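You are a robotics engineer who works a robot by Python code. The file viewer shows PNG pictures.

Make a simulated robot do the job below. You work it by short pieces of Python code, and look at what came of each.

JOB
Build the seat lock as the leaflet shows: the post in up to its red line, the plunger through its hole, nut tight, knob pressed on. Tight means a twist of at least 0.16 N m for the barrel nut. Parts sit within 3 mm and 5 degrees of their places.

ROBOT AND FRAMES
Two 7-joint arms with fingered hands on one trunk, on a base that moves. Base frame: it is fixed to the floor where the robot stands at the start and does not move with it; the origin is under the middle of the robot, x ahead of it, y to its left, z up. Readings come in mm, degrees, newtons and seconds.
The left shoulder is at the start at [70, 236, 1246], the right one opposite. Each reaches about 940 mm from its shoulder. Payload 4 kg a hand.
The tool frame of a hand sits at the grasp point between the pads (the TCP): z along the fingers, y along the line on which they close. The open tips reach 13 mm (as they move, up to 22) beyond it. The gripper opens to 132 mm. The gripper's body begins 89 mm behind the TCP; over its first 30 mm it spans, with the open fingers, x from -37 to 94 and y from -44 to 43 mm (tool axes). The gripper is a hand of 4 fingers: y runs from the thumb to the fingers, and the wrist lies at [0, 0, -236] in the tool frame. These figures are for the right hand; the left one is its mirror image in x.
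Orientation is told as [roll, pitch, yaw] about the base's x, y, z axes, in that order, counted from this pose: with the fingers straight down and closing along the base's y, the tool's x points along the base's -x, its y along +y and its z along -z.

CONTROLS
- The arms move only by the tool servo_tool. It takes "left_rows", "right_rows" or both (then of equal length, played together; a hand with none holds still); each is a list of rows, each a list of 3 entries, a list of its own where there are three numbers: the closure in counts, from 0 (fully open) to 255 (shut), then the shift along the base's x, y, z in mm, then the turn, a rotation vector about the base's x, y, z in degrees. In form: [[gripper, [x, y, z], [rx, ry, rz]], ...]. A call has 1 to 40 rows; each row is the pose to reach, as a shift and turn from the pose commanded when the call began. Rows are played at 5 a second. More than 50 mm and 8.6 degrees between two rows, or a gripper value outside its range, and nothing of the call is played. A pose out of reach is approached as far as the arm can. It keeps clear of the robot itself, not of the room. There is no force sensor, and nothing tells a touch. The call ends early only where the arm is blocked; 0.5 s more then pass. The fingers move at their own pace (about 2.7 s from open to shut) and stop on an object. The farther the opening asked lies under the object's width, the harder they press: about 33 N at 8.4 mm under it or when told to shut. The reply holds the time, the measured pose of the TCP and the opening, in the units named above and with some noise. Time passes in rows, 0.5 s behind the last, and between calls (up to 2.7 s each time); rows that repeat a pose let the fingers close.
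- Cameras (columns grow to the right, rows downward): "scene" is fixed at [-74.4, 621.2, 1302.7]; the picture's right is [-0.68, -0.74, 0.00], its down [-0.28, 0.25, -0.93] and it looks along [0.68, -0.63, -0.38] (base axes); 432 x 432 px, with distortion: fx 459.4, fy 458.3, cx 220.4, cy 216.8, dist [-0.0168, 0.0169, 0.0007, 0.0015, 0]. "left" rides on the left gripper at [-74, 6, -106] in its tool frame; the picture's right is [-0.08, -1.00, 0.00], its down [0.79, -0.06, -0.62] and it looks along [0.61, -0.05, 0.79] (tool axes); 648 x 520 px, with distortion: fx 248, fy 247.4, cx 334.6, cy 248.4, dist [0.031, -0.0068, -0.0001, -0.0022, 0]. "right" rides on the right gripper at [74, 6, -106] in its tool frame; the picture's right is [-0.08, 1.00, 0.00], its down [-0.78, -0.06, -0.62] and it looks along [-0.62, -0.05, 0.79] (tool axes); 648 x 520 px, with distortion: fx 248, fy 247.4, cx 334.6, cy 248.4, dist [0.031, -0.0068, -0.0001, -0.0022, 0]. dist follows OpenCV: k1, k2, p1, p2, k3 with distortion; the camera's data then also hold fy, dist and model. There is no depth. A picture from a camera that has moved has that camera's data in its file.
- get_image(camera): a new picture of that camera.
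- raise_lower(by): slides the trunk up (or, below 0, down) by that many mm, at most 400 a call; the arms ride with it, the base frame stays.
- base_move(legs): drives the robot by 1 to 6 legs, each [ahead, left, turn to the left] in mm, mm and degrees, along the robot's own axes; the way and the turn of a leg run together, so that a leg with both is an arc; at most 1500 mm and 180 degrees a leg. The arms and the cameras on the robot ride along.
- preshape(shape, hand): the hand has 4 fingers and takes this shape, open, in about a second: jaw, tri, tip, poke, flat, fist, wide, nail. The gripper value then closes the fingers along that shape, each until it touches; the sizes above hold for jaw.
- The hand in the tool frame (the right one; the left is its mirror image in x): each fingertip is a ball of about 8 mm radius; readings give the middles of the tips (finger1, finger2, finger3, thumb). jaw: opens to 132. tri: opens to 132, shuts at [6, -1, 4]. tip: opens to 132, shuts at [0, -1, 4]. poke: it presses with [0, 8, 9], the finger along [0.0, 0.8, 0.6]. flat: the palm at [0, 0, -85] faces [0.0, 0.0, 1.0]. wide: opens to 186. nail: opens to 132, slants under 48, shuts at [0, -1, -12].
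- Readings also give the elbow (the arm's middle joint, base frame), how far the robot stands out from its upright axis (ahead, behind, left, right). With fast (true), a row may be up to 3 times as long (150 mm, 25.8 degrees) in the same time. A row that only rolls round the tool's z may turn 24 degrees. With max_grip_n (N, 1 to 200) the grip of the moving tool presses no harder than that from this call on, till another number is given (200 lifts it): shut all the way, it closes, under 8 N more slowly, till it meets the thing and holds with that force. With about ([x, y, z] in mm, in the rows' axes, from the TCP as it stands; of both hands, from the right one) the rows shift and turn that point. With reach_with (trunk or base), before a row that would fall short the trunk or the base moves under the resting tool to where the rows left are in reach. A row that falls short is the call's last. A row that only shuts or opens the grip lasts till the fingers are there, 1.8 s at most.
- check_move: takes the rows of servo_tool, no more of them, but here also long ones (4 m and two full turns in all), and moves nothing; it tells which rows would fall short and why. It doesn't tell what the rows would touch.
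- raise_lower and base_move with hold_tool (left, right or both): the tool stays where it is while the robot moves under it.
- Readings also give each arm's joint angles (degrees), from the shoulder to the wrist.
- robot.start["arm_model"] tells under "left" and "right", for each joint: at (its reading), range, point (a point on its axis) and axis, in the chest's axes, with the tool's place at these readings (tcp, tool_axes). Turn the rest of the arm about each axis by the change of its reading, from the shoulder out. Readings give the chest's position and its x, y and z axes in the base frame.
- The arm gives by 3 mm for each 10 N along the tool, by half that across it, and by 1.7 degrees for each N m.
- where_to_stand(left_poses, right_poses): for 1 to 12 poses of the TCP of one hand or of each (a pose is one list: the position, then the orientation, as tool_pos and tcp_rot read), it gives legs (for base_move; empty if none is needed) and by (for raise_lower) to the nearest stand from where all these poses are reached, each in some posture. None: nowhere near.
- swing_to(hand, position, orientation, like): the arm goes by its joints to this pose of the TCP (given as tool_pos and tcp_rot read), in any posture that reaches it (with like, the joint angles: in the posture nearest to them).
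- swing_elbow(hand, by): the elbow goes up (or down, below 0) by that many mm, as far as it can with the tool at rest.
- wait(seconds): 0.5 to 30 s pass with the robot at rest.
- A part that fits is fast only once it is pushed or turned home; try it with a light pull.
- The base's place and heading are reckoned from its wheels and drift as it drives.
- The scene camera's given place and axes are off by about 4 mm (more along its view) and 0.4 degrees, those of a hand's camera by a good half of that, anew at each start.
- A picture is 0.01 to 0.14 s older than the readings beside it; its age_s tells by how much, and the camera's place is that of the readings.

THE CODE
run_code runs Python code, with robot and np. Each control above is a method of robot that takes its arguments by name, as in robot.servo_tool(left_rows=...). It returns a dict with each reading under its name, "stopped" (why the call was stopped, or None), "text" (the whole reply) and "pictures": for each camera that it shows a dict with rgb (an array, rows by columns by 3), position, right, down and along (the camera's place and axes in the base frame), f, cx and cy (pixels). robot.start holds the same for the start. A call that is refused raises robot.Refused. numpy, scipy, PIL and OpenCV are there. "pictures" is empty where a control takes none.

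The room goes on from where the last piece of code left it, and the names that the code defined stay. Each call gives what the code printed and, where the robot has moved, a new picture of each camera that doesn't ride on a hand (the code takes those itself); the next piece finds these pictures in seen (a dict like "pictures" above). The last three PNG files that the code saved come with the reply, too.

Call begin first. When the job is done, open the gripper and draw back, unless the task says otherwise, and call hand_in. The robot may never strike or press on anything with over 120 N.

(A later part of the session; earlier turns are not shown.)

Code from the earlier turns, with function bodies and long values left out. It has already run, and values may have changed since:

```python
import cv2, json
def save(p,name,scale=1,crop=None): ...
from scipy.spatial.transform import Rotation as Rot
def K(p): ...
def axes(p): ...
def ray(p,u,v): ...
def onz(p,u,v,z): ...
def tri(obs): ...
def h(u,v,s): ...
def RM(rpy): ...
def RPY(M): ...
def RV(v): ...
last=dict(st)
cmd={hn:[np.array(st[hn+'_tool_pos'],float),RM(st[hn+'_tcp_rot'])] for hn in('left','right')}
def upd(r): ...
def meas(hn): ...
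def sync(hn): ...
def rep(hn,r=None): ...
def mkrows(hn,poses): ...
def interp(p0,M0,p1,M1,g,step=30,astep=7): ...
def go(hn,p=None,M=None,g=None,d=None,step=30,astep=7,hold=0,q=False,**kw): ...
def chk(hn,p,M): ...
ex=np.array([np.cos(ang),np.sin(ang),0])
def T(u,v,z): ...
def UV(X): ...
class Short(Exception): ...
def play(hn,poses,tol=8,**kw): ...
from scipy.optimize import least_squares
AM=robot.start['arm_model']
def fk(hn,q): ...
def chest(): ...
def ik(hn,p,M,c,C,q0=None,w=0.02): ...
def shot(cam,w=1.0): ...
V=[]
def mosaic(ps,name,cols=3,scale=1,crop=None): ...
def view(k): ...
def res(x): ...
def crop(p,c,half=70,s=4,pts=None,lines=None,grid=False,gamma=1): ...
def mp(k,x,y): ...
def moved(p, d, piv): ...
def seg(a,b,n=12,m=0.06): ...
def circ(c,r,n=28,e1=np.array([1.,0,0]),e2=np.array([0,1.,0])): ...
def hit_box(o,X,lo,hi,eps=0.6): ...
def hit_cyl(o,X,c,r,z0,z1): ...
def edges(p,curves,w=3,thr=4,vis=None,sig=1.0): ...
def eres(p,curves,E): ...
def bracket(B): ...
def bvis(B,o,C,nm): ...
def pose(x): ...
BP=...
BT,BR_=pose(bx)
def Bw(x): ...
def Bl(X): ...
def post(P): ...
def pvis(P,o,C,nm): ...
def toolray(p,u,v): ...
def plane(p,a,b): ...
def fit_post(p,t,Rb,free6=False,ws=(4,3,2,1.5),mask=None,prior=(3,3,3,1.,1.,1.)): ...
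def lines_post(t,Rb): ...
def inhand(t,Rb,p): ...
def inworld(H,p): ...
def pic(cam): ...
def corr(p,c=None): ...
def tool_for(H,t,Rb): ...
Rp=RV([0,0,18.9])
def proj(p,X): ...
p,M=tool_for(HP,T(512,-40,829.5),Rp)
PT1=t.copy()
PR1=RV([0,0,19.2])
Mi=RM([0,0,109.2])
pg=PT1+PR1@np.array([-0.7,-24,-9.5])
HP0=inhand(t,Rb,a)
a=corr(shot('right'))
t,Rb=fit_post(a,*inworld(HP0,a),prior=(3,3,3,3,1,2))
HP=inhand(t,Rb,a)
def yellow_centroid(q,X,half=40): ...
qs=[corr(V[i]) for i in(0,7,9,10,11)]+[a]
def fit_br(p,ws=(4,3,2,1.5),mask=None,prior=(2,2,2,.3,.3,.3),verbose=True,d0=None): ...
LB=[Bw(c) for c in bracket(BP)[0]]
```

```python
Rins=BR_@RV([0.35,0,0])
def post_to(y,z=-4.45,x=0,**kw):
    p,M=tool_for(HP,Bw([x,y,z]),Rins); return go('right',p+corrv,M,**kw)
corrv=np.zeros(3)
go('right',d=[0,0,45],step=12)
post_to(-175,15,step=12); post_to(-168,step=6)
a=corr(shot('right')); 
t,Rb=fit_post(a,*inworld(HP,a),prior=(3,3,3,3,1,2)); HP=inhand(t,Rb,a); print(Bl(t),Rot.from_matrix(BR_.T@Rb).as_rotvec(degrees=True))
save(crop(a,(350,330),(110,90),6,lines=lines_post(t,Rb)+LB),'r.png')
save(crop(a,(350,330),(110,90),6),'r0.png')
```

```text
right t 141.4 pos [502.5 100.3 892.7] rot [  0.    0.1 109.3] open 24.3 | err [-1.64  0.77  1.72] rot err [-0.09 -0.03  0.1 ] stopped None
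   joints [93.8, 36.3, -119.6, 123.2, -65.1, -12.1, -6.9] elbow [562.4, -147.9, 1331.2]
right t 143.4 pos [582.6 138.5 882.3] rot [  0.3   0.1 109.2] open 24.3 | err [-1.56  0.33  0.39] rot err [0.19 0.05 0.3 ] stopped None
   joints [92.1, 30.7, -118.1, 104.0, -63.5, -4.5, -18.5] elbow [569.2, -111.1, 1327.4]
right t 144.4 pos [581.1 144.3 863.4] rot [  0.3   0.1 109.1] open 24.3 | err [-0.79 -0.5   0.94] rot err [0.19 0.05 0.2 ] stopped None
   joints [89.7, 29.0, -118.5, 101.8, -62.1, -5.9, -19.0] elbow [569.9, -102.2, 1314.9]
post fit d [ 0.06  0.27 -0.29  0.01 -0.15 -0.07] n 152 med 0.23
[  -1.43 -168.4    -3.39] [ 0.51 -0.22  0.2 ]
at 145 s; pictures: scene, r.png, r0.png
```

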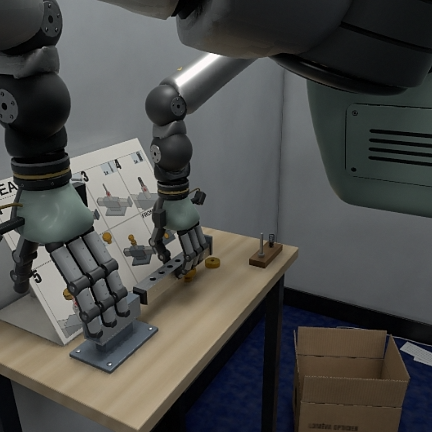

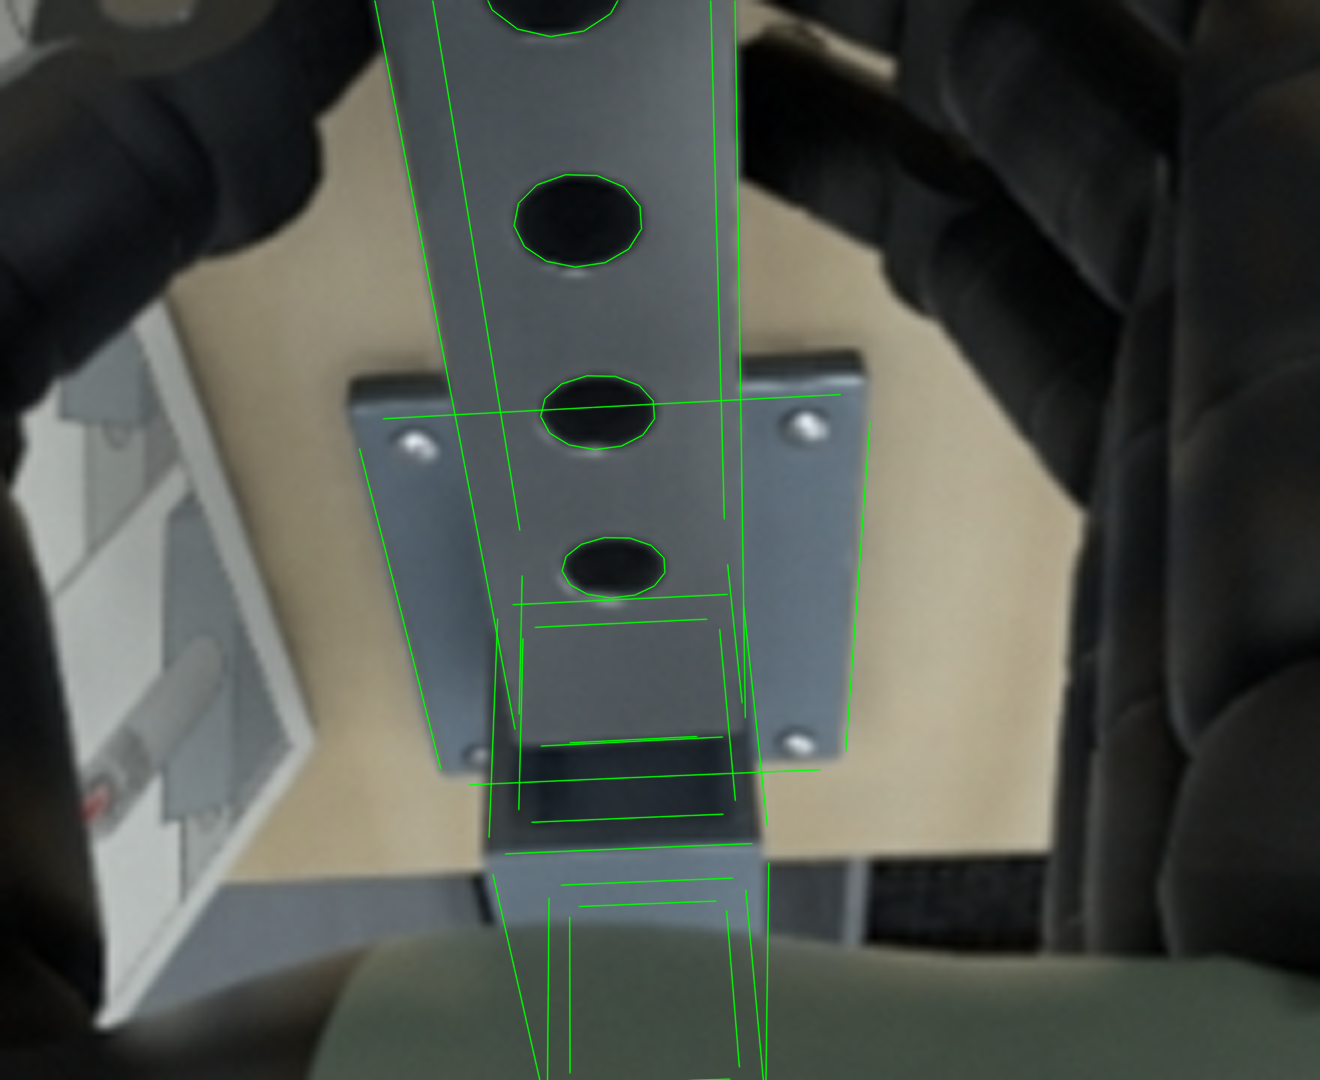

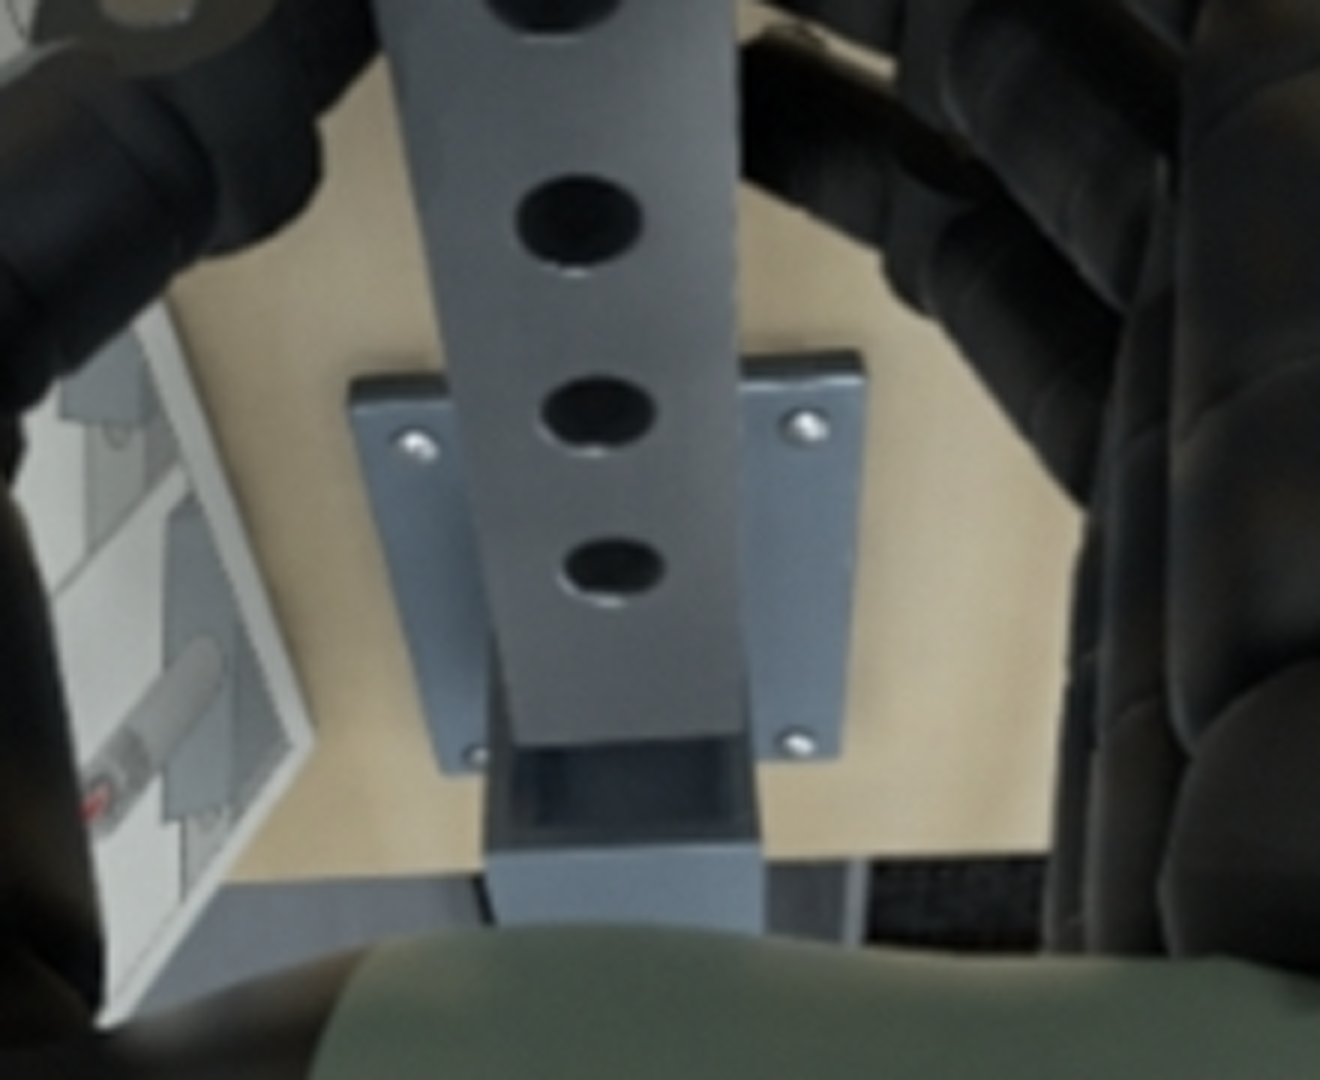

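```python
def obs_pose(az,dist,zc,pitch=-90,tgt=None):
    tgt=BT if tgt is None else tgt
    M=RM([0,pitch,18.9+az]); dirv=RV([0,0,18.9+az])@np.array([1.,0,0])
    cam=np.array([*(tgt[:2]-dist*dirv[:2]),zc]); return cam-M@np.array([-74,6,-106.]),M
c,C=chest(); rng=np.random.default_rng(0); rg=np.array(AM['left']['range'])
for az in(0,-20,-40,-60):
  for pitch in(-80,-95):
    p,M=obs_pose(az,200,950,pitch); sol=[]
    for k in range(8):
        q,e,mg=ik('left',p,M,c,C,None if k==0 else rng.uniform(rg[:,0],rg[:,1]))
        if e<1 and not any(np.abs(q-s_[0]).max()<10 for s_ in sol): sol.append((q,mg))
    print(az,pitch,UV(p))
    for q,mg in sol: print('    ',q.round(0),round(mg),'elbow',UV(C@fk('left',q)[2][3]+c))
```

```text
0 -80 [488.56 138.9  858.72]
     [-29.   8. -53. 101.  53.  12.  89.] 31 elbow [  34.99  358.77 1018.05]
0 -95 [509.07 139.11 885.52]
     [-26.   5. -49.  93.  50.  29.  93.] 28 elbow [  49.37  341.71 1010.7 ]
-20 -80 [492.66 176.4  858.72]
     [-21.  34. -58. 110.  44.   5. 102.] 34 elbow [  90.18  505.73 1042.92]
-20 -95 [512.   169.59 885.52]
     [-22.  27. -52. 102.  40.  24. 103.] 42 elbow [  83.41  471.55 1027.46]
-40 -80 [509.33 210.24 858.72]
     [-13.  51. -55. 110.  25.  12. 116.] 34 elbow [ 145.5   588.74 1095.74]
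-40 -95 [525.18 197.22 885.52]
     [167. 136. 126. 101.  28.  29. 117.] 3 elbow [ 143.28  556.64 1065.68]
     [-18.  40. -44. 102.  19.  30. 112.] 42 elbow [ 118.6   543.19 1059.98]
-60 -80 [536.58 236.33 858.72]
     [-18.  40. -15.  99. -34.  25. 104.] 45 elbow [ 130.39  549.82 1062.48]
-60 -95 [547.02 218.68 885.52]
     [-14.  34. -17.  91. -35.  40.  99.] 49 elbow [ 143.39  522.78 1040.74]
at 145 s; pictures: none, as the robot has not moved
```

```python
go('left',T(430,500,1080),RM([0,0,60]))
pS=T(470,500,1050); rS=[0,-90+5,18.9-20]
q,e,mg=ik('left',pS,RM(rS),*chest(),[-21,34,-58,110,44,5,102]); print(q,e,mg)
try:
    r=upd(robot.swing_to(hand='left',position=pS.tolist(),orientation=rS,like=q.tolist()))
    cmd['left']=[pS,RM(rS)]; rep('left'); rep('right')
except robot.Refused as e: print('refused',e)
```

```text
left t 147.5 pos [ 277.9  582.3 1064.9] rot [ 0.   0.1 68.7] open 132.0 | err [ 26.64 -27.43 -15.1 ] rot err [-0.09  0.04  8.7 ] stopped None
   joints [151.5, 77.6, -145.4, 140.6, -84.9, 11.0, -72.5] elbow [24.5, 714.7, 1396.0]
Traceback (most recent call last):
  File "code35", line 2, in <module>
    go('left',T(430,500,1080),RM([0,0,60]))
    ~~^^^^^^^^^^^^^^^^^^^^^^^^^^^^^^^^^^^^^
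  File "code3", line 42, in go
    r=play(hn,ps,**kw)
  File "code8", line 15, in play
    rep(hn); sync(hn); raise Short(f'{r["stopped"]} e={e:.1f} ea={ea:.1f}')
                       ^^^^^^^^^^^^^^^^^^^^^^^^^^^^^^^^^^^^^^^^^^^^^^^^^^^^
Short: None e=41.1 ea=8.7
at 148 s; pictures: scene
```

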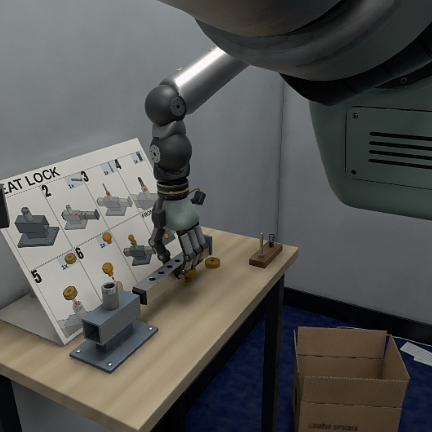

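```python
post_to(-180,35,step=12)
pS=T(490,500,1050); rS=[0,-85,18.9-20]
q,e,mg=ik('left',pS,RM(rS),*chest(),[-21,34,-58,110,44,5,102]); print(q,e,mg)
try:
    r=upd(robot.swing_to(hand='left',position=pS.tolist(),orientation=rS,like=q.tolist()))
    cmd['left']=[pS,RM(rS)]; rep('left'); rep('right')
except robot.Refused as e: print('refused',e)
```

```text
right t 148.7 pos [583.9 132.1 903.5] rot [  0.7   0.4 109.2] open 24.5 | err [-1.93 -1.06  1.3 ] rot err [-0.17  0.19  0.22] stopped None
   joints [94.1, 32.0, -116.6, 105.7, -66.0, -2.7, -18.1] elbow [569.1, -120.4, 1336.9]
[  19.99   99.26 -105.37  125.78   70.68   15.28  150.25] 0.019202633475228194 13.323222972038266
left t 154.3 pos [ 306.9  630.  1051.3] rot [ -0.8 -85.   -0.4] open 132.0 | err [-1.32  1.43  1.3 ] rot err [-0.07  0.   -0.1 ] stopped None
   joints [69.4, 103.2, -147.6, 123.6, 59.3, 19.1, 147.9] elbow [-102.6, 678.3, 1344.6]
right t 154.3 pos [583.2 134.8 903. ] rot [  0.7   0.4 109.2] open 24.4 | err [-2.63  1.64  0.8 ] rot err [-0.17  0.19  0.22] stopped None
   joints [91.3, 31.4, -116.7, 103.6, -64.9, -4.5, -19.5] elbow [569.9, -115.0, 1342.5]
at 154 s; pictures: scene
```

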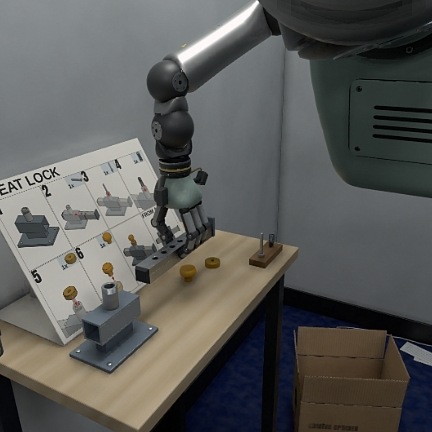

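```python
p,M=obs_pose(-10,235,925,-95); print(UV(p))
chk('left',T(460,380,960),M)
go('left',T(460,380,960),M,g=190)
chk('left',p+[0,0,60]-20*ex,M)
go('left',p+[0,0,60]-20*ex,M); go('left',p,M,step=15)
post_to(-168,step=8)
b=corr(shot('left')); save(crop(b,(324,200),(324,200),2,lines=LB),'l.png')
```

```text
[474.67 160.19 860.52]
every row is in reach
left fingertips at the last pose, as now bent (base frame): [[309.0, 579.0, 983.0], [311.0, 579.0, 960.0], [313.0, 579.0, 938.0], [333.0, 431.0, 960.0]]
left t 157.3 pos [316.2 503.7 959.8] rot [ 178.6  -85.2 -169.7] open 32.6 | err [-1.22 -1.52 -0.2 ] rot err [0.08 0.22 0.01] stopped None
   joints [-15.3, 59.1, -77.0, 112.2, 82.1, 17.3, 126.8] elbow [-63.3, 627.7, 1151.8]
every row is in reach
left fingertips at the last pose, as now bent (base frame): [[381.0, 319.0, 944.0], [382.0, 320.0, 921.0], [384.0, 321.0, 898.0], [389.0, 270.0, 921.0]]
left t 160.0 pos [381.5 294.4 921. ] rot [ 177.6  -85.1 -168.8] open 32.7 | err [ 0.12 -0.46  0.48] rot err [ 0.19  0.13 -0.09] stopped None
   joints [-21.0, 25.0, -68.4, 102.4, 64.5, 22.9, 101.0] elbow [-71.2, 456.9, 1040.9]
left t 161.6 pos [401.4 300.2 861.5] rot [ 177.6  -85.1 -168.8] open 32.7 | err [ 1.04 -0.94  0.98] rot err [ 0.19  0.13 -0.09] stopped None
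   joints [-18.2, 19.0, -64.8, 86.9, 63.6, 26.5, 110.1] elbow [-47.1, 426.4, 1027.2]
right t 163.2 pos [582.  143.7 862.5] rot [  0.7   0.4 109.2] open 24.5 | err [ 0.06 -0.82 -0.25] rot err [-0.17  0.19  0.22] stopped None
   joints [86.5, 28.2, -117.7, 98.5, -61.8, -6.9, -21.1] elbow [570.0, -98.0, 1316.6]
at 164 s; pictures: scene, l.png
```

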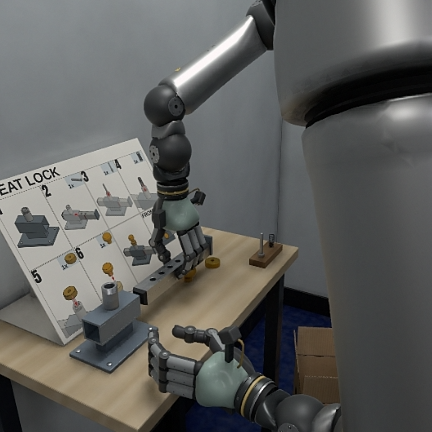

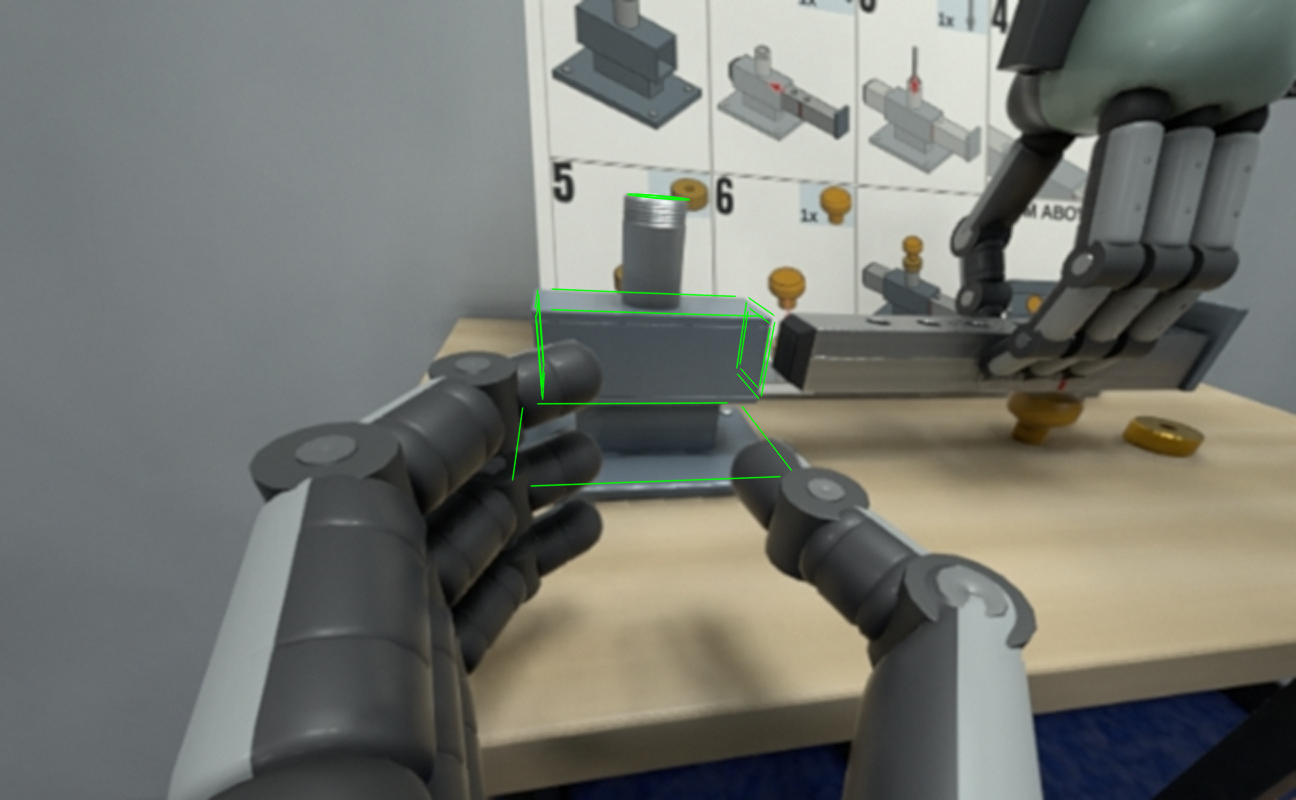

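```python
def sil(c0,c1,r,o,n=8):
    c0=np.array(c0,float);c1=np.array(c1,float); ax=(c1-c0)/np.linalg.norm(c1-c0); v=o-c0; v=v-ax*(v@ax); D=np.linalg.norm(v); v/=D; w=np.cross(ax,v)
    ca=r/D; sa=np.sqrt(1-ca*ca)
    return [seg(c0+r*(ca*v+sg*sa*w),c1+r*(ca*v+sg*sa*w),n,0.02) for sg in(-1,1)]
def side_curves(o):
    sw,sh,sl,ro,bh=[BP[k] for k in('sw','sh','sl','ro','bh')]; sh=39.2
    C=[seg([-sw,-sl,0],[-sw,sl,0],16),seg([sw,-sl,0],[sw,-16,0],6),seg([sw,20,0],[sw,sl,0],6),seg([-sw,-sl,-sh],[-sw,15,-sh],12),
       seg([-sw,sl,0],[-sw,sl,-14],4),seg([-sw,sl,0],[sw,sl,0],4,.2)]
    C+=sil([0,0,4],[0,0,26],ro,o)
    return C
def fit_side(p,ws=(4,3,2,1.5),prior=(2,2,2,.2,.2,.2),extra=None,d0=None):
    d=np.zeros(6) if d0 is None else np.array(d0); Cw=[Bw(c) for c in side_curves(Bl(p['position']))+(extra or [])]
    for w in ws:
        E=edges(moved(p,d,BT),Cw,w,3)
        s=least_squares(lambda d:np.r_[eres(moved(p,d,BT),Cw,E)/0.4,d/np.array(prior)*2.5],d,loss='soft_l1'); d=s.x
    print('side fit d',d,'n',len(E),'med',round(np.median(np.abs(s.fun))*.4,2))
    return moved(p,d,BT),d,Cw
bq,dL,Cw=fit_side(b)
a=corr(pic('right')); t,Rb=fit_post(a,*inworld(HP,a),prior=(3,3,3,3,1,2)); HP=inhand(t,Rb,a); print(Bl(t),Rot.from_matrix(BR_.T@Rb).as_rotvec(degrees=True))
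ideal=lines_post(Bw([0,-168,-4.45]),BR_)
save(crop(bq,(400,160),(150,80),6,lines=Cw+ideal),'l.png')
save(crop(bq,(500,170),(140,50),6,lines=ideal),'l2.png')
```

```text
side fit d [ 0.5  -1.26  0.72 -0.04  0.18  0.  ] n 62 med 0.26
post fit d [ 0.34 -0.1   0.07  0.09 -0.03 -0.05] n 154 med 0.22
[  -1.06 -168.44   -5.29] [0.36 0.14 0.21]
at 164 s; pictures: l.png, l2.png
```

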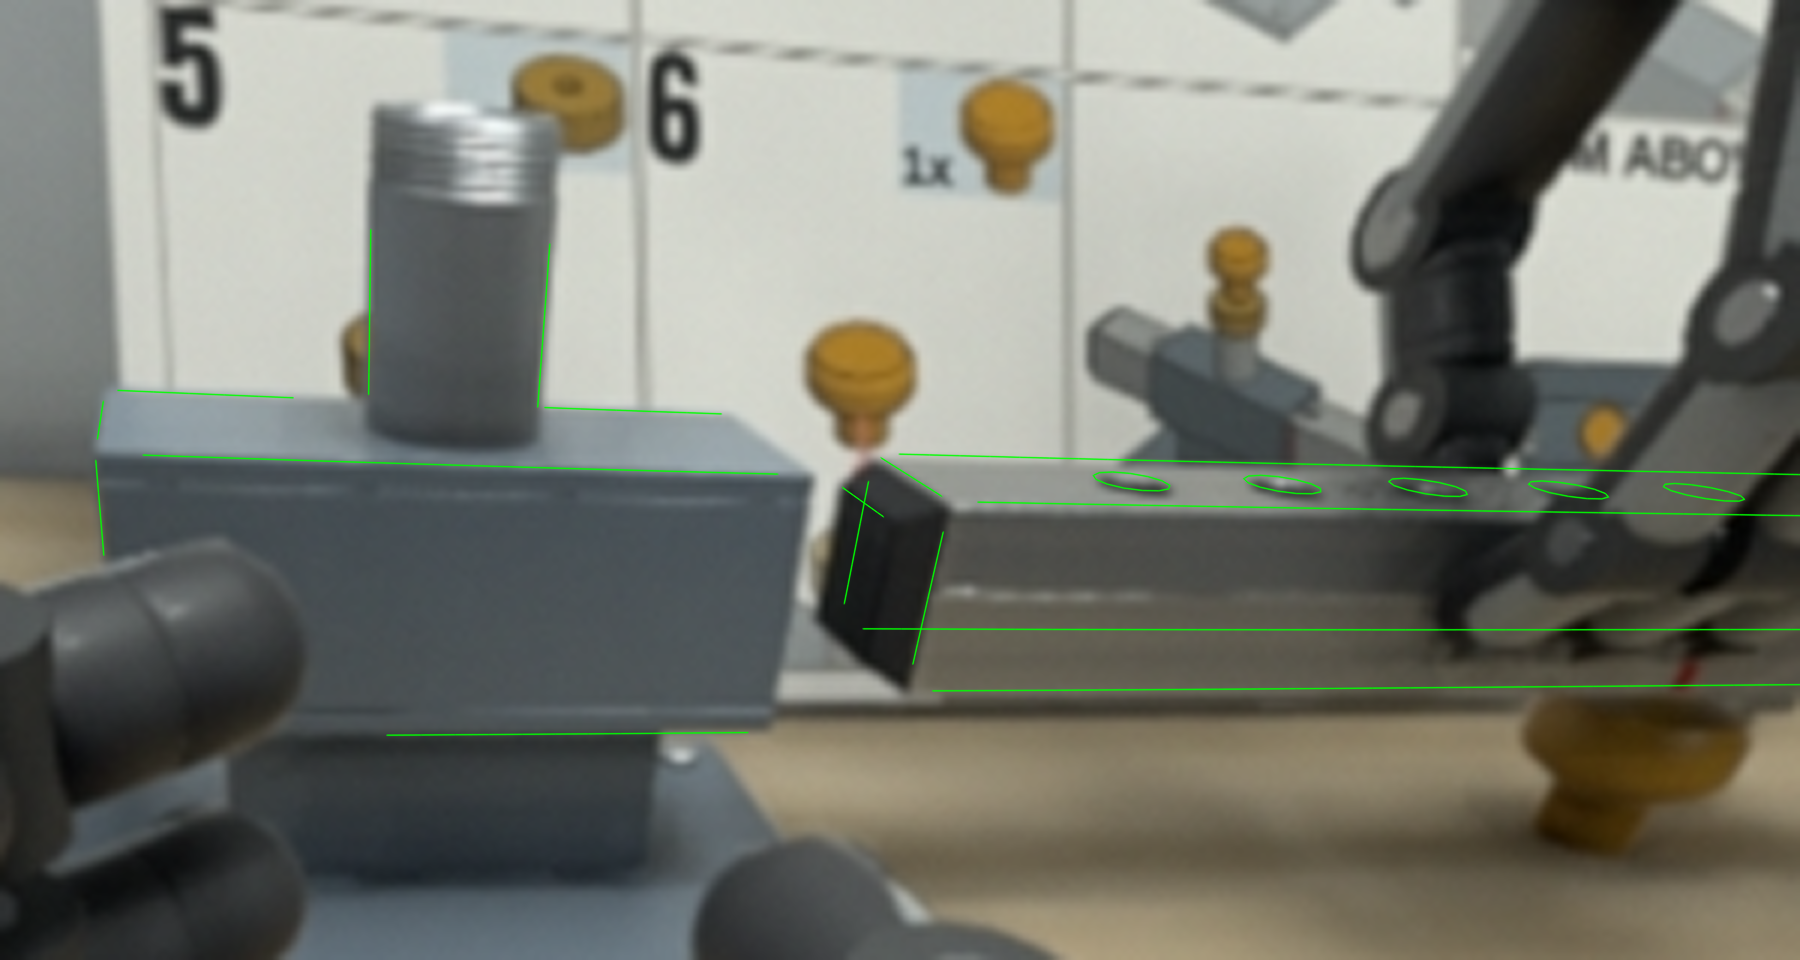

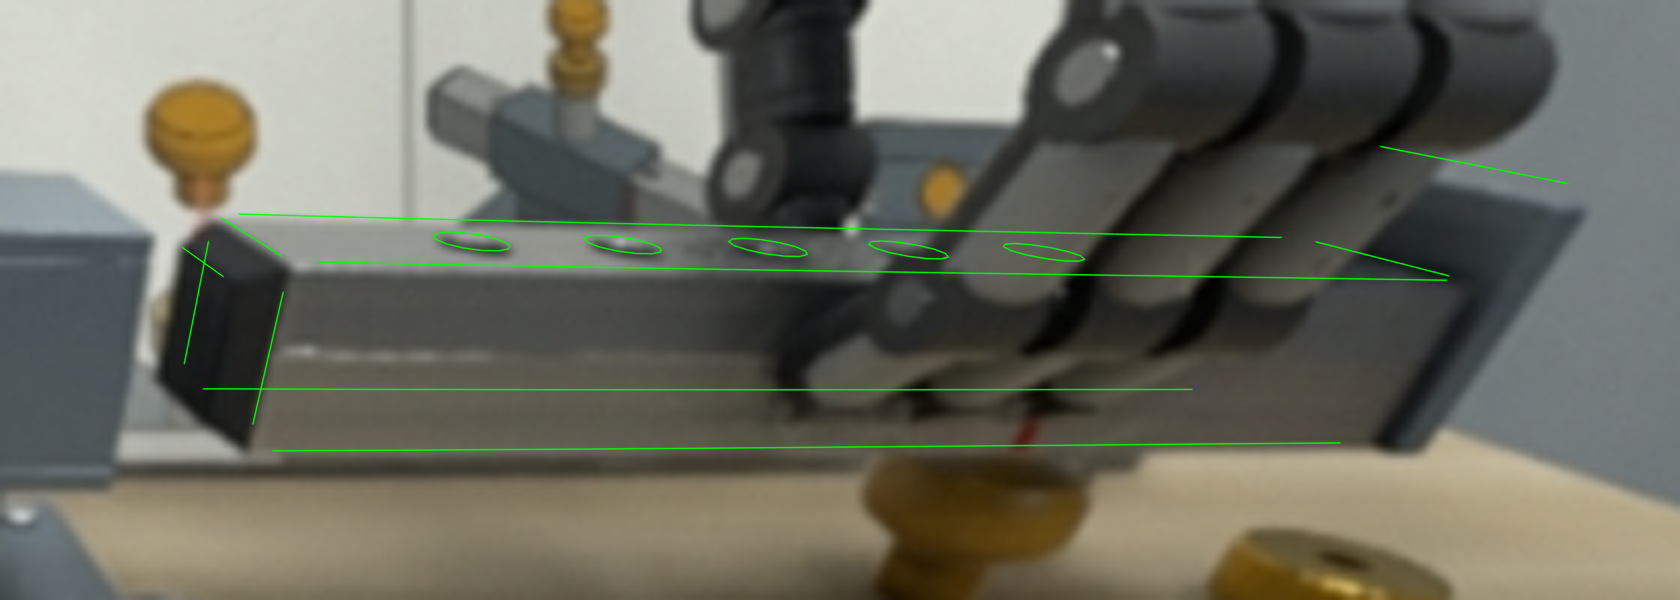

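```python
ax=BR_[:,1]; lat=BR_[:,0]
go('right',d=lat*1.8+[0,0,0.4]+ax*8,step=4)
go('right',d=ax*7,step=3)
a=corr(shot('right')); b=corr(pic('left')); bq,dL,Cw=fit_side(b,d0=dL)
ideal=lines_post(Bw([0,-153,-4.45]),BR_)
save(crop(bq,(400,160),(110,60),7,lines=Cw+ideal),'l.png')
save(crop(a,(345,350),(60,50),9,gamma=.7),'r.png')
```

```text
right t 165.1 pos [579.8 152.9 862. ] rot [  0.7   0.4 109.2] open 24.5 | err [-1.25  0.23 -1.15] rot err [-0.17  0.19  0.22] stopped None
   joints [86.3, 27.0, -117.3, 97.6, -62.1, -6.6, -20.6] elbow [567.0, -90.7, 1316.3]
right t 166.0 pos [577.4 158.7 864.6] rot [  0.7   0.4 109.2] open 24.5 | err [-1.38 -0.59  1.45] rot err [-0.17  0.19  0.22] stopped None
   joints [86.2, 26.0, -117.0, 97.3, -62.5, -6.5, -19.9] elbow [566.7, -86.7, 1312.9]
side fit d [ 0.76 -1.14  0.64 -0.03  0.18  0.  ] n 61 med 0.28
at 167 s; pictures: scene, l.png, r.png
```

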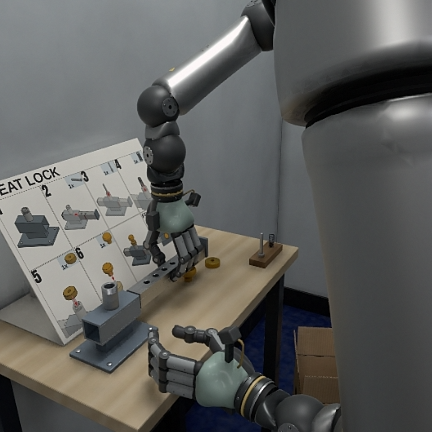

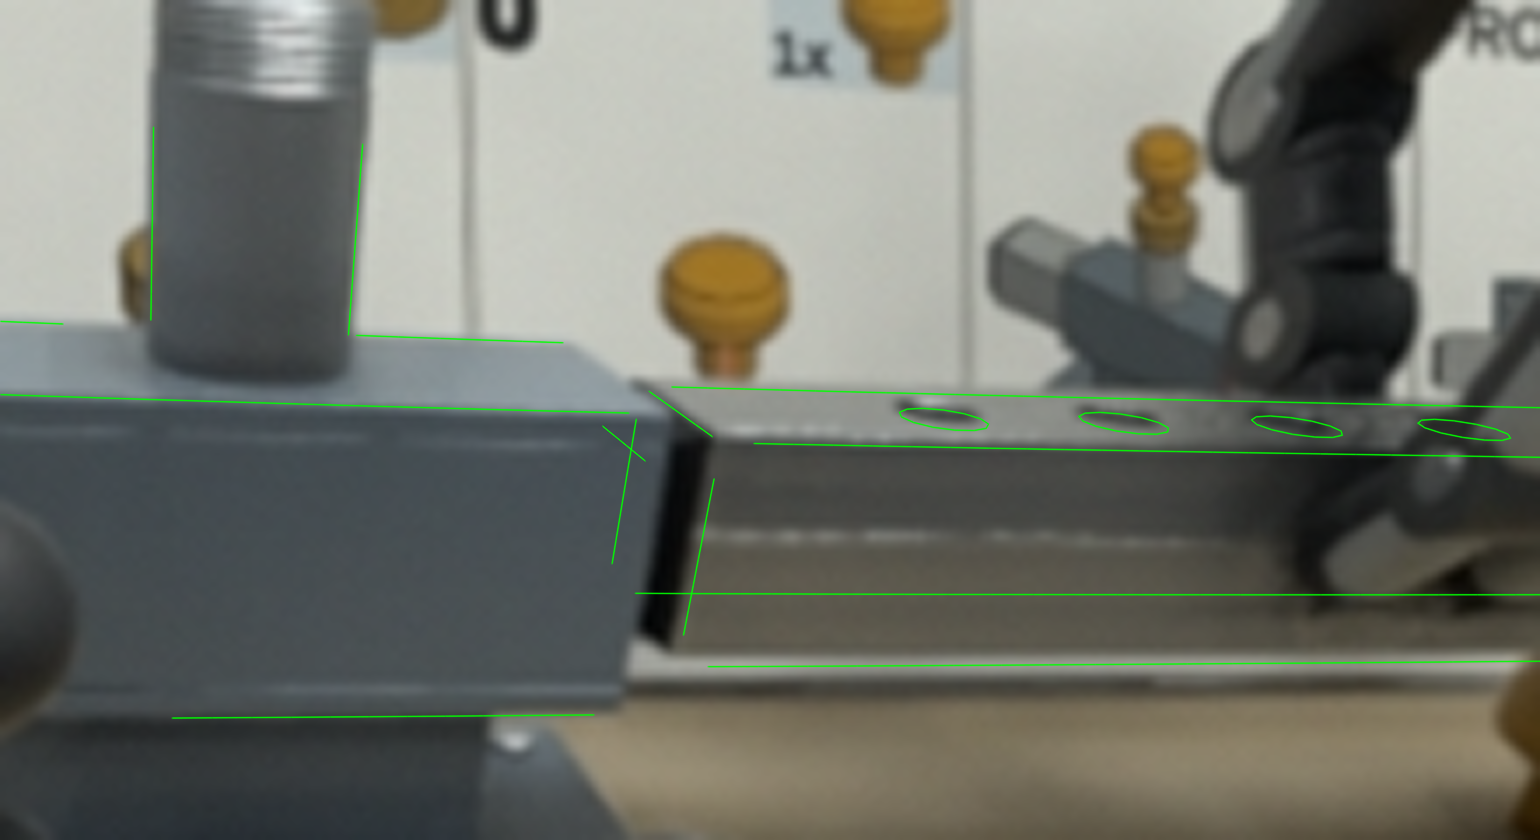

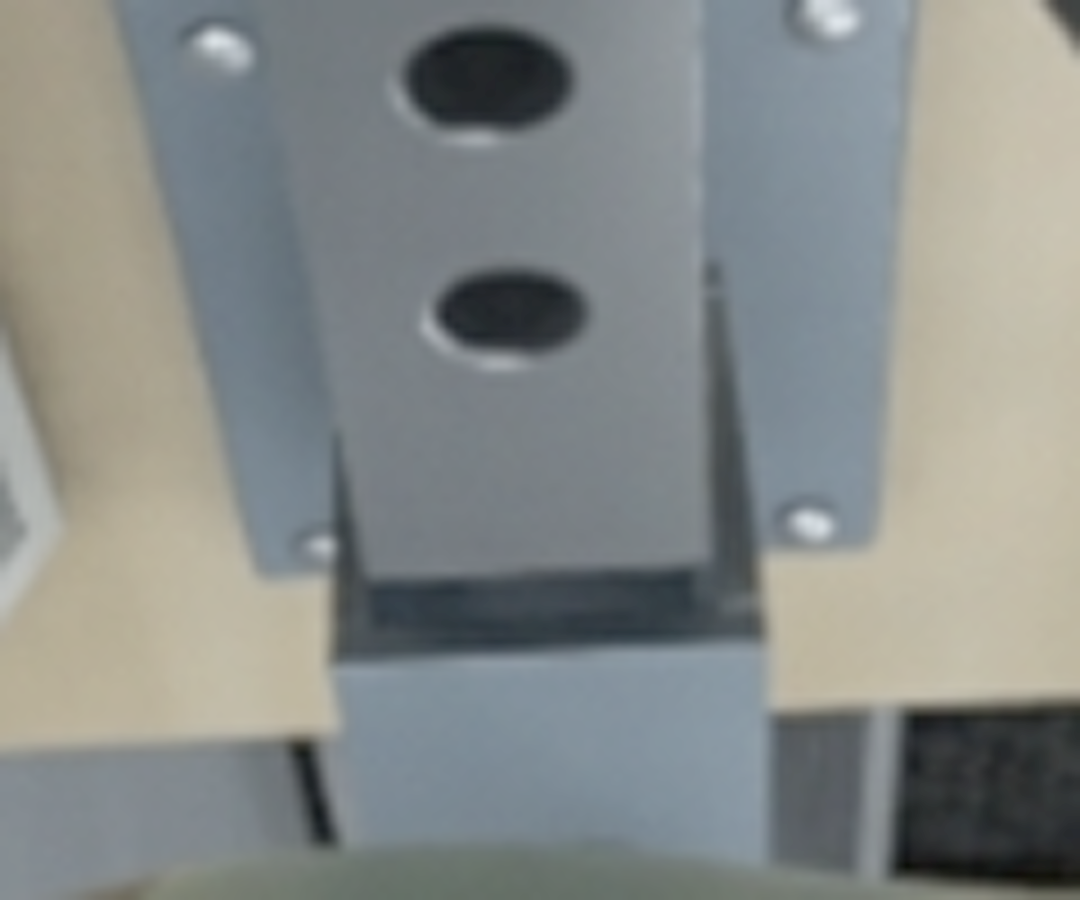

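```python
go('right',d=-lat*0.4+[0,0,-1.0]+ax*2,step=4)
go('right',d=ax*23,step=2.5)
def look_post(y):
    global a,b,bq,dL,t,Rb
    a=corr(shot('right')); b=corr(pic('left')); bq,dL,Cw=fit_side(b,d0=dL)
    t,Rb=fit_post(a,*inworld(HP,a),prior=(3,3,3,3,1,2),mask=lambda c,uv:c[:,1]+y<-54); print('post',Bl(t),Rot.from_matrix(BR_.T@Rb).as_rotvec(degrees=True),'inhand',inhand(t,Rb,a)[0])
    ideal=lines_post(Bw([0,y,-4.45]),BR_)
    save(crop(bq,(430,160),(170,70),5,lines=ideal),'l.png')
    save(crop(a,(345,300),(110,100),4,gamma=.7),'r.png')
look_post(-127)
```

```text
right t 167.6 pos [577.9 161.  861.8] rot [  0.7   0.4 109.2] open 24.5 | err [ 0.15 -0.05 -0.35] rot err [-0.17  0.19  0.22] stopped None
   joints [86.0, 25.8, -116.9, 97.2, -62.5, -6.6, -19.8] elbow [565.2, -83.1, 1311.2]
right t 170.1 pos [568.5 182.9 863.9] rot [  0.6   0.3 109.2] open 24.5 | err [-1.79  0.09  1.75] rot err [-0.04  0.13  0.22] stopped None
   joints [85.4, 22.6, -115.9, 96.0, -63.4, -6.6, -17.5] elbow [568.2, -61.9, 1309.0]
side fit d [ 0.6  -1.47  0.82 -0.04  0.19 -0.01] n 63 med 0.24
post fit d [ 0.38 -0.04 -0.09  0.17 -0.01  0.12] n 133 med 0.22
post [   0.62 -128.16   -3.45] [0.57 0.18 0.18] inhand [-23.37  -1.82  -8.49]
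at 171 s; pictures: scene, l.png, r.png
```

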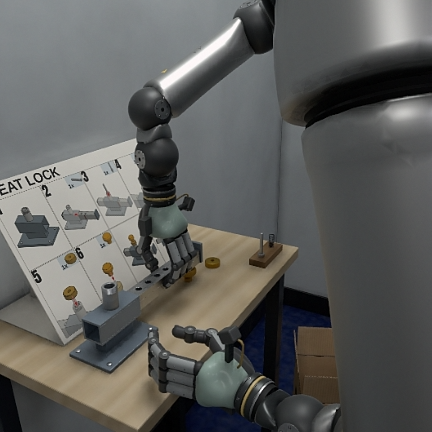

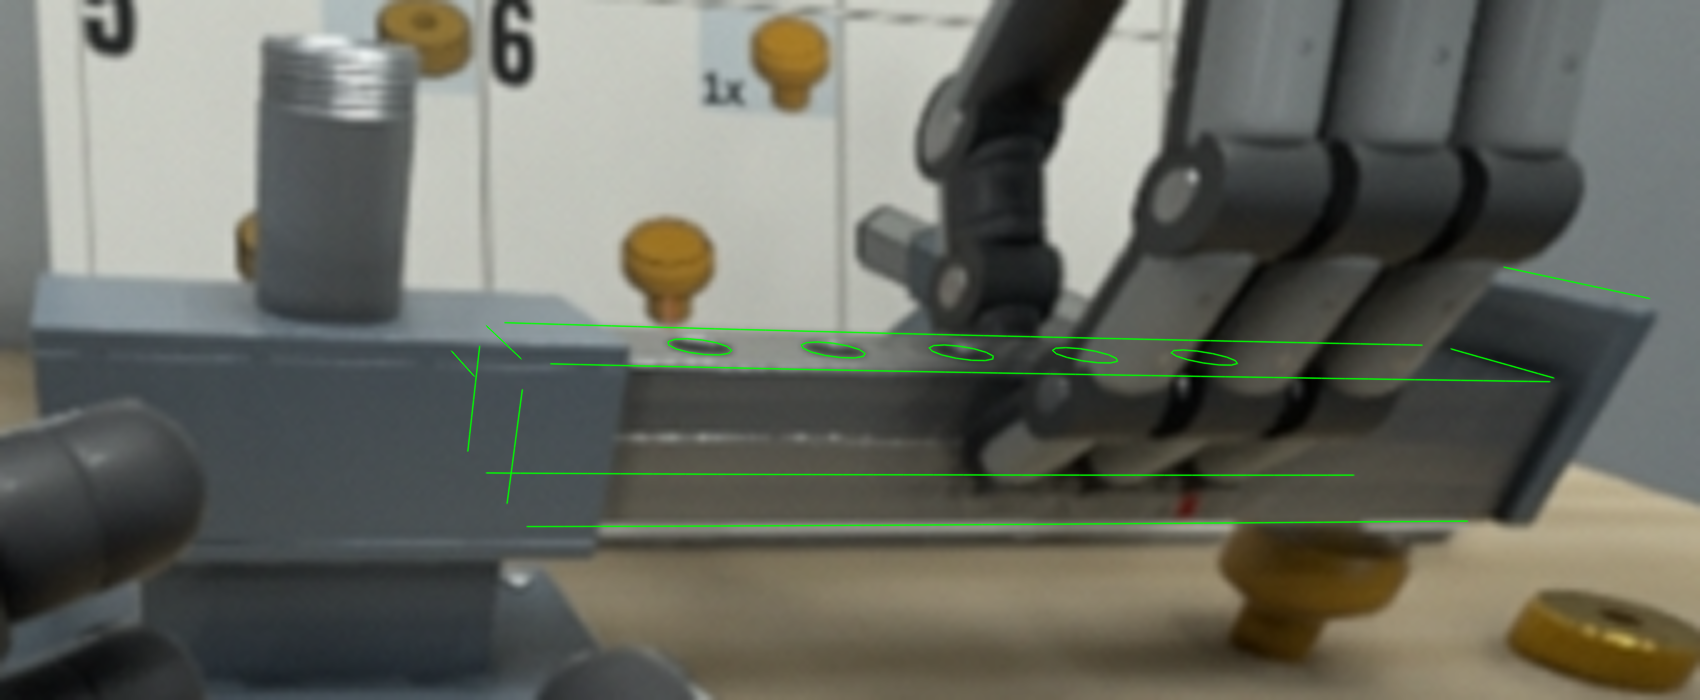

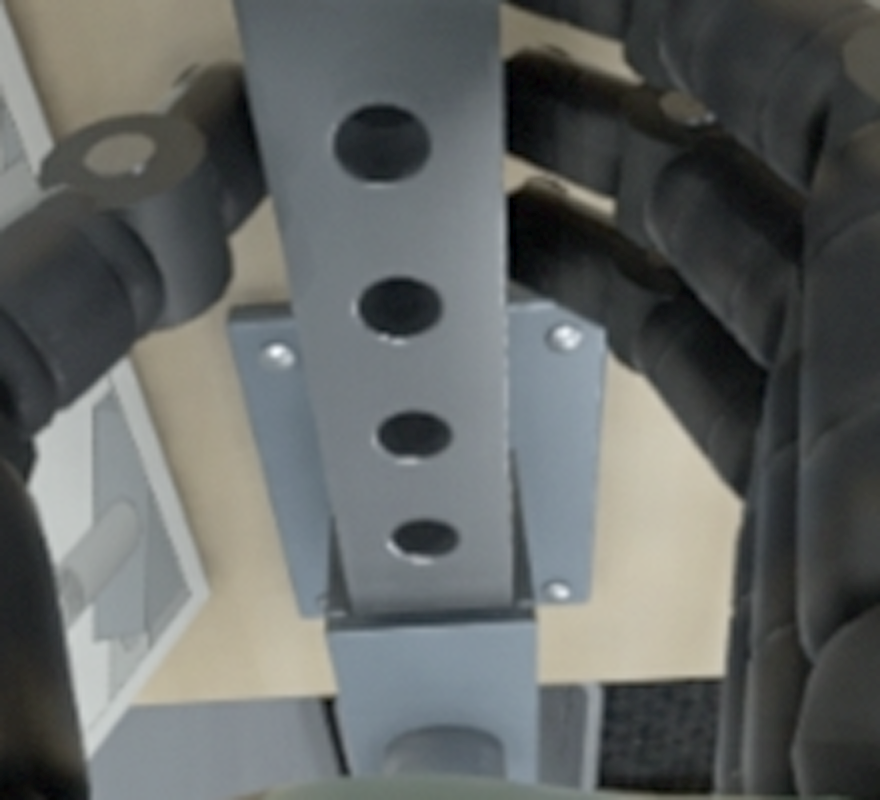

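```python
go('right',d=ax*30,step=3); go('right',d=ax*30,step=3)
look_post(-67)
```

```text
right t 173.3 pos [559.8 210.8 863.5] rot [  0.7   0.3 109.1] open 24.8 | err [-0.77 -0.39  1.35] rot err [-0.08  0.23  0.12] stopped None
   joints [84.6, 18.3, -114.7, 93.3, -64.5, -6.1, -15.7] elbow [569.9, -39.0, 1305.3]
right t 175.6 pos [550.3 239.2 861.5] rot [  0.7   0.3 109.1] open 24.7 | err [-0.54 -0.37 -0.65] rot err [-0.08  0.23  0.12] stopped None
   joints [84.3, 13.6, -114.5, 90.4, -64.6, -5.3, -13.6] elbow [563.7, -10.1, 1301.5]
side fit d [ 0.5  -1.12  0.81 -0.05  0.17  0.  ] n 63 med 0.25
post fit d [ 0.29 -0.03  0.21  0.47 -0.06  0.44] n 87 med 0.19
post [  1.21 -67.68  -5.07] [0.9  0.11 0.66] inhand [-23.37  -1.72  -8.79]
at 177 s; pictures: scene, l.png, r.png
```

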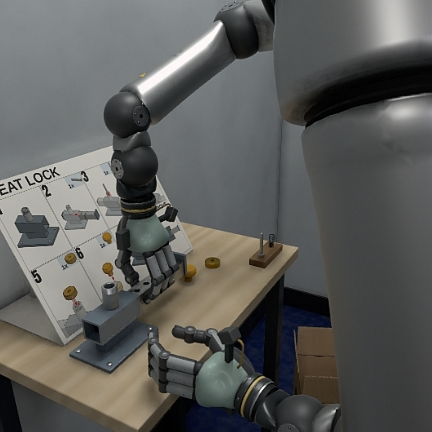

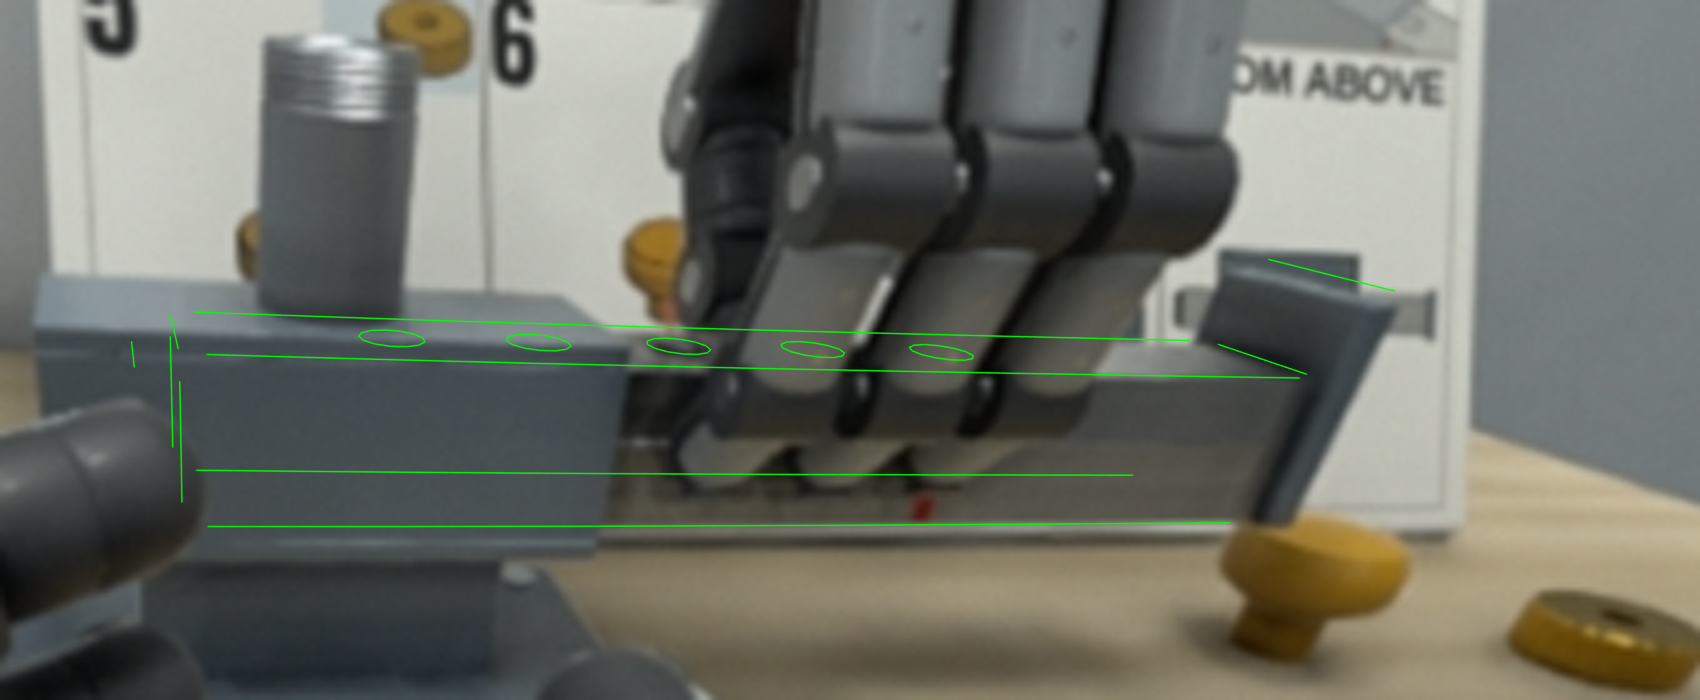

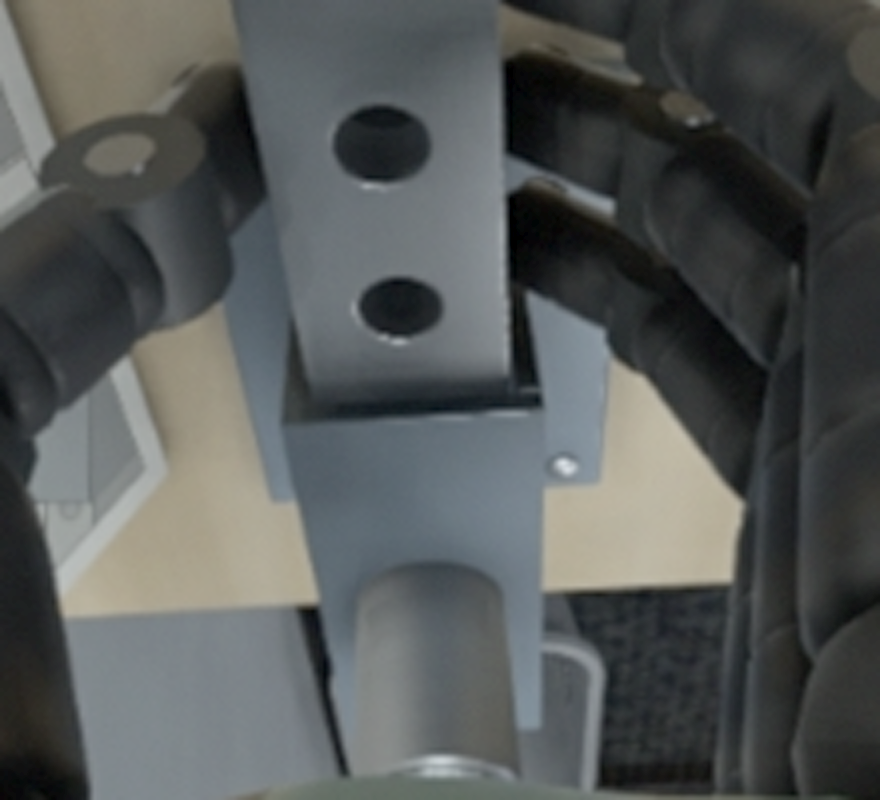

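```python
go('right',g=160,hold=4)
go('right',d=-ax*65.5+[0,0,-1.0],step=12)
a=corr(shot('right')); b=corr(pic('left')); save(crop(b,(430,160),(170,70),5),'l0.png')
go('right',g=188,hold=1,q=True);go('right',g=222,hold=4); print(last['right_fingertips'])
go('right',d=[0,0,0.7]+ax*25,step=3)
a=corr(shot('right')); b=corr(pic('left')); bq,dL,Cw=fit_side(b,d0=dL)
save(crop(bq,(430,160),(170,70),5,lines=lines_post(Bw([0,-42,-4.45]),BR_)),'l.png'); save(crop(a,(345,250),(130,130),3,gamma=.7),'r.png')
```

```text
right t 178.8 pos [550.8 239.3 863.4] rot [  0.6   0.4 109.2] open 49.4 | err [-0.04 -0.27  1.25] rot err [-0.14  0.1   0.22] stopped None
   joints [84.3, 13.7, -114.6, 90.4, -64.6, -5.3, -13.7] elbow [561.1, -9.5, 1301.0]
right t 180.6 pos [571.9 177.8 861.1] rot [  0.6   0.4 109.2] open 49.4 | err [-0.18  0.19 -0.05] rot err [-0.14  0.1   0.22] stopped None
   joints [85.2, 23.4, -116.1, 95.9, -63.0, -6.8, -18.5] elbow [566.7, -66.0, 1306.4]
right t 184.8 pos [571.8 178.3 861. ] rot [  0.8   0.4 109.2] open 26.1 | err [-0.28  0.69 -0.15] rot err [-0.2   0.29  0.22] stopped None
   joints [85.2, 23.2, -116.1, 95.7, -63.1, -6.6, -18.4] elbow [566.2, -68.2, 1310.3]
[[23.1, 19.9, 5.3], [0.0, 19.8, 4.2], [-23.0, 19.3, 4.9], [-0.4, -21.4, 3.2]]
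right t 186.9 pos [562.9 201.4 861.9] rot [  0.8   0.5 109.2] open 26.1 | err [-1.07  0.15  0.05] rot err [-0.3   0.26  0.22] stopped None
   joints [84.6, 19.6, -115.0, 93.8, -64.2, -6.3, -16.5] elbow [568.2, -46.9, 1305.9]
side fit d [ 0.67 -1.44  0.86 -0.05  0.23 -0.01] n 62 med 0.33
at 188 s; pictures: scene, l0.png, l.png, r.png
```

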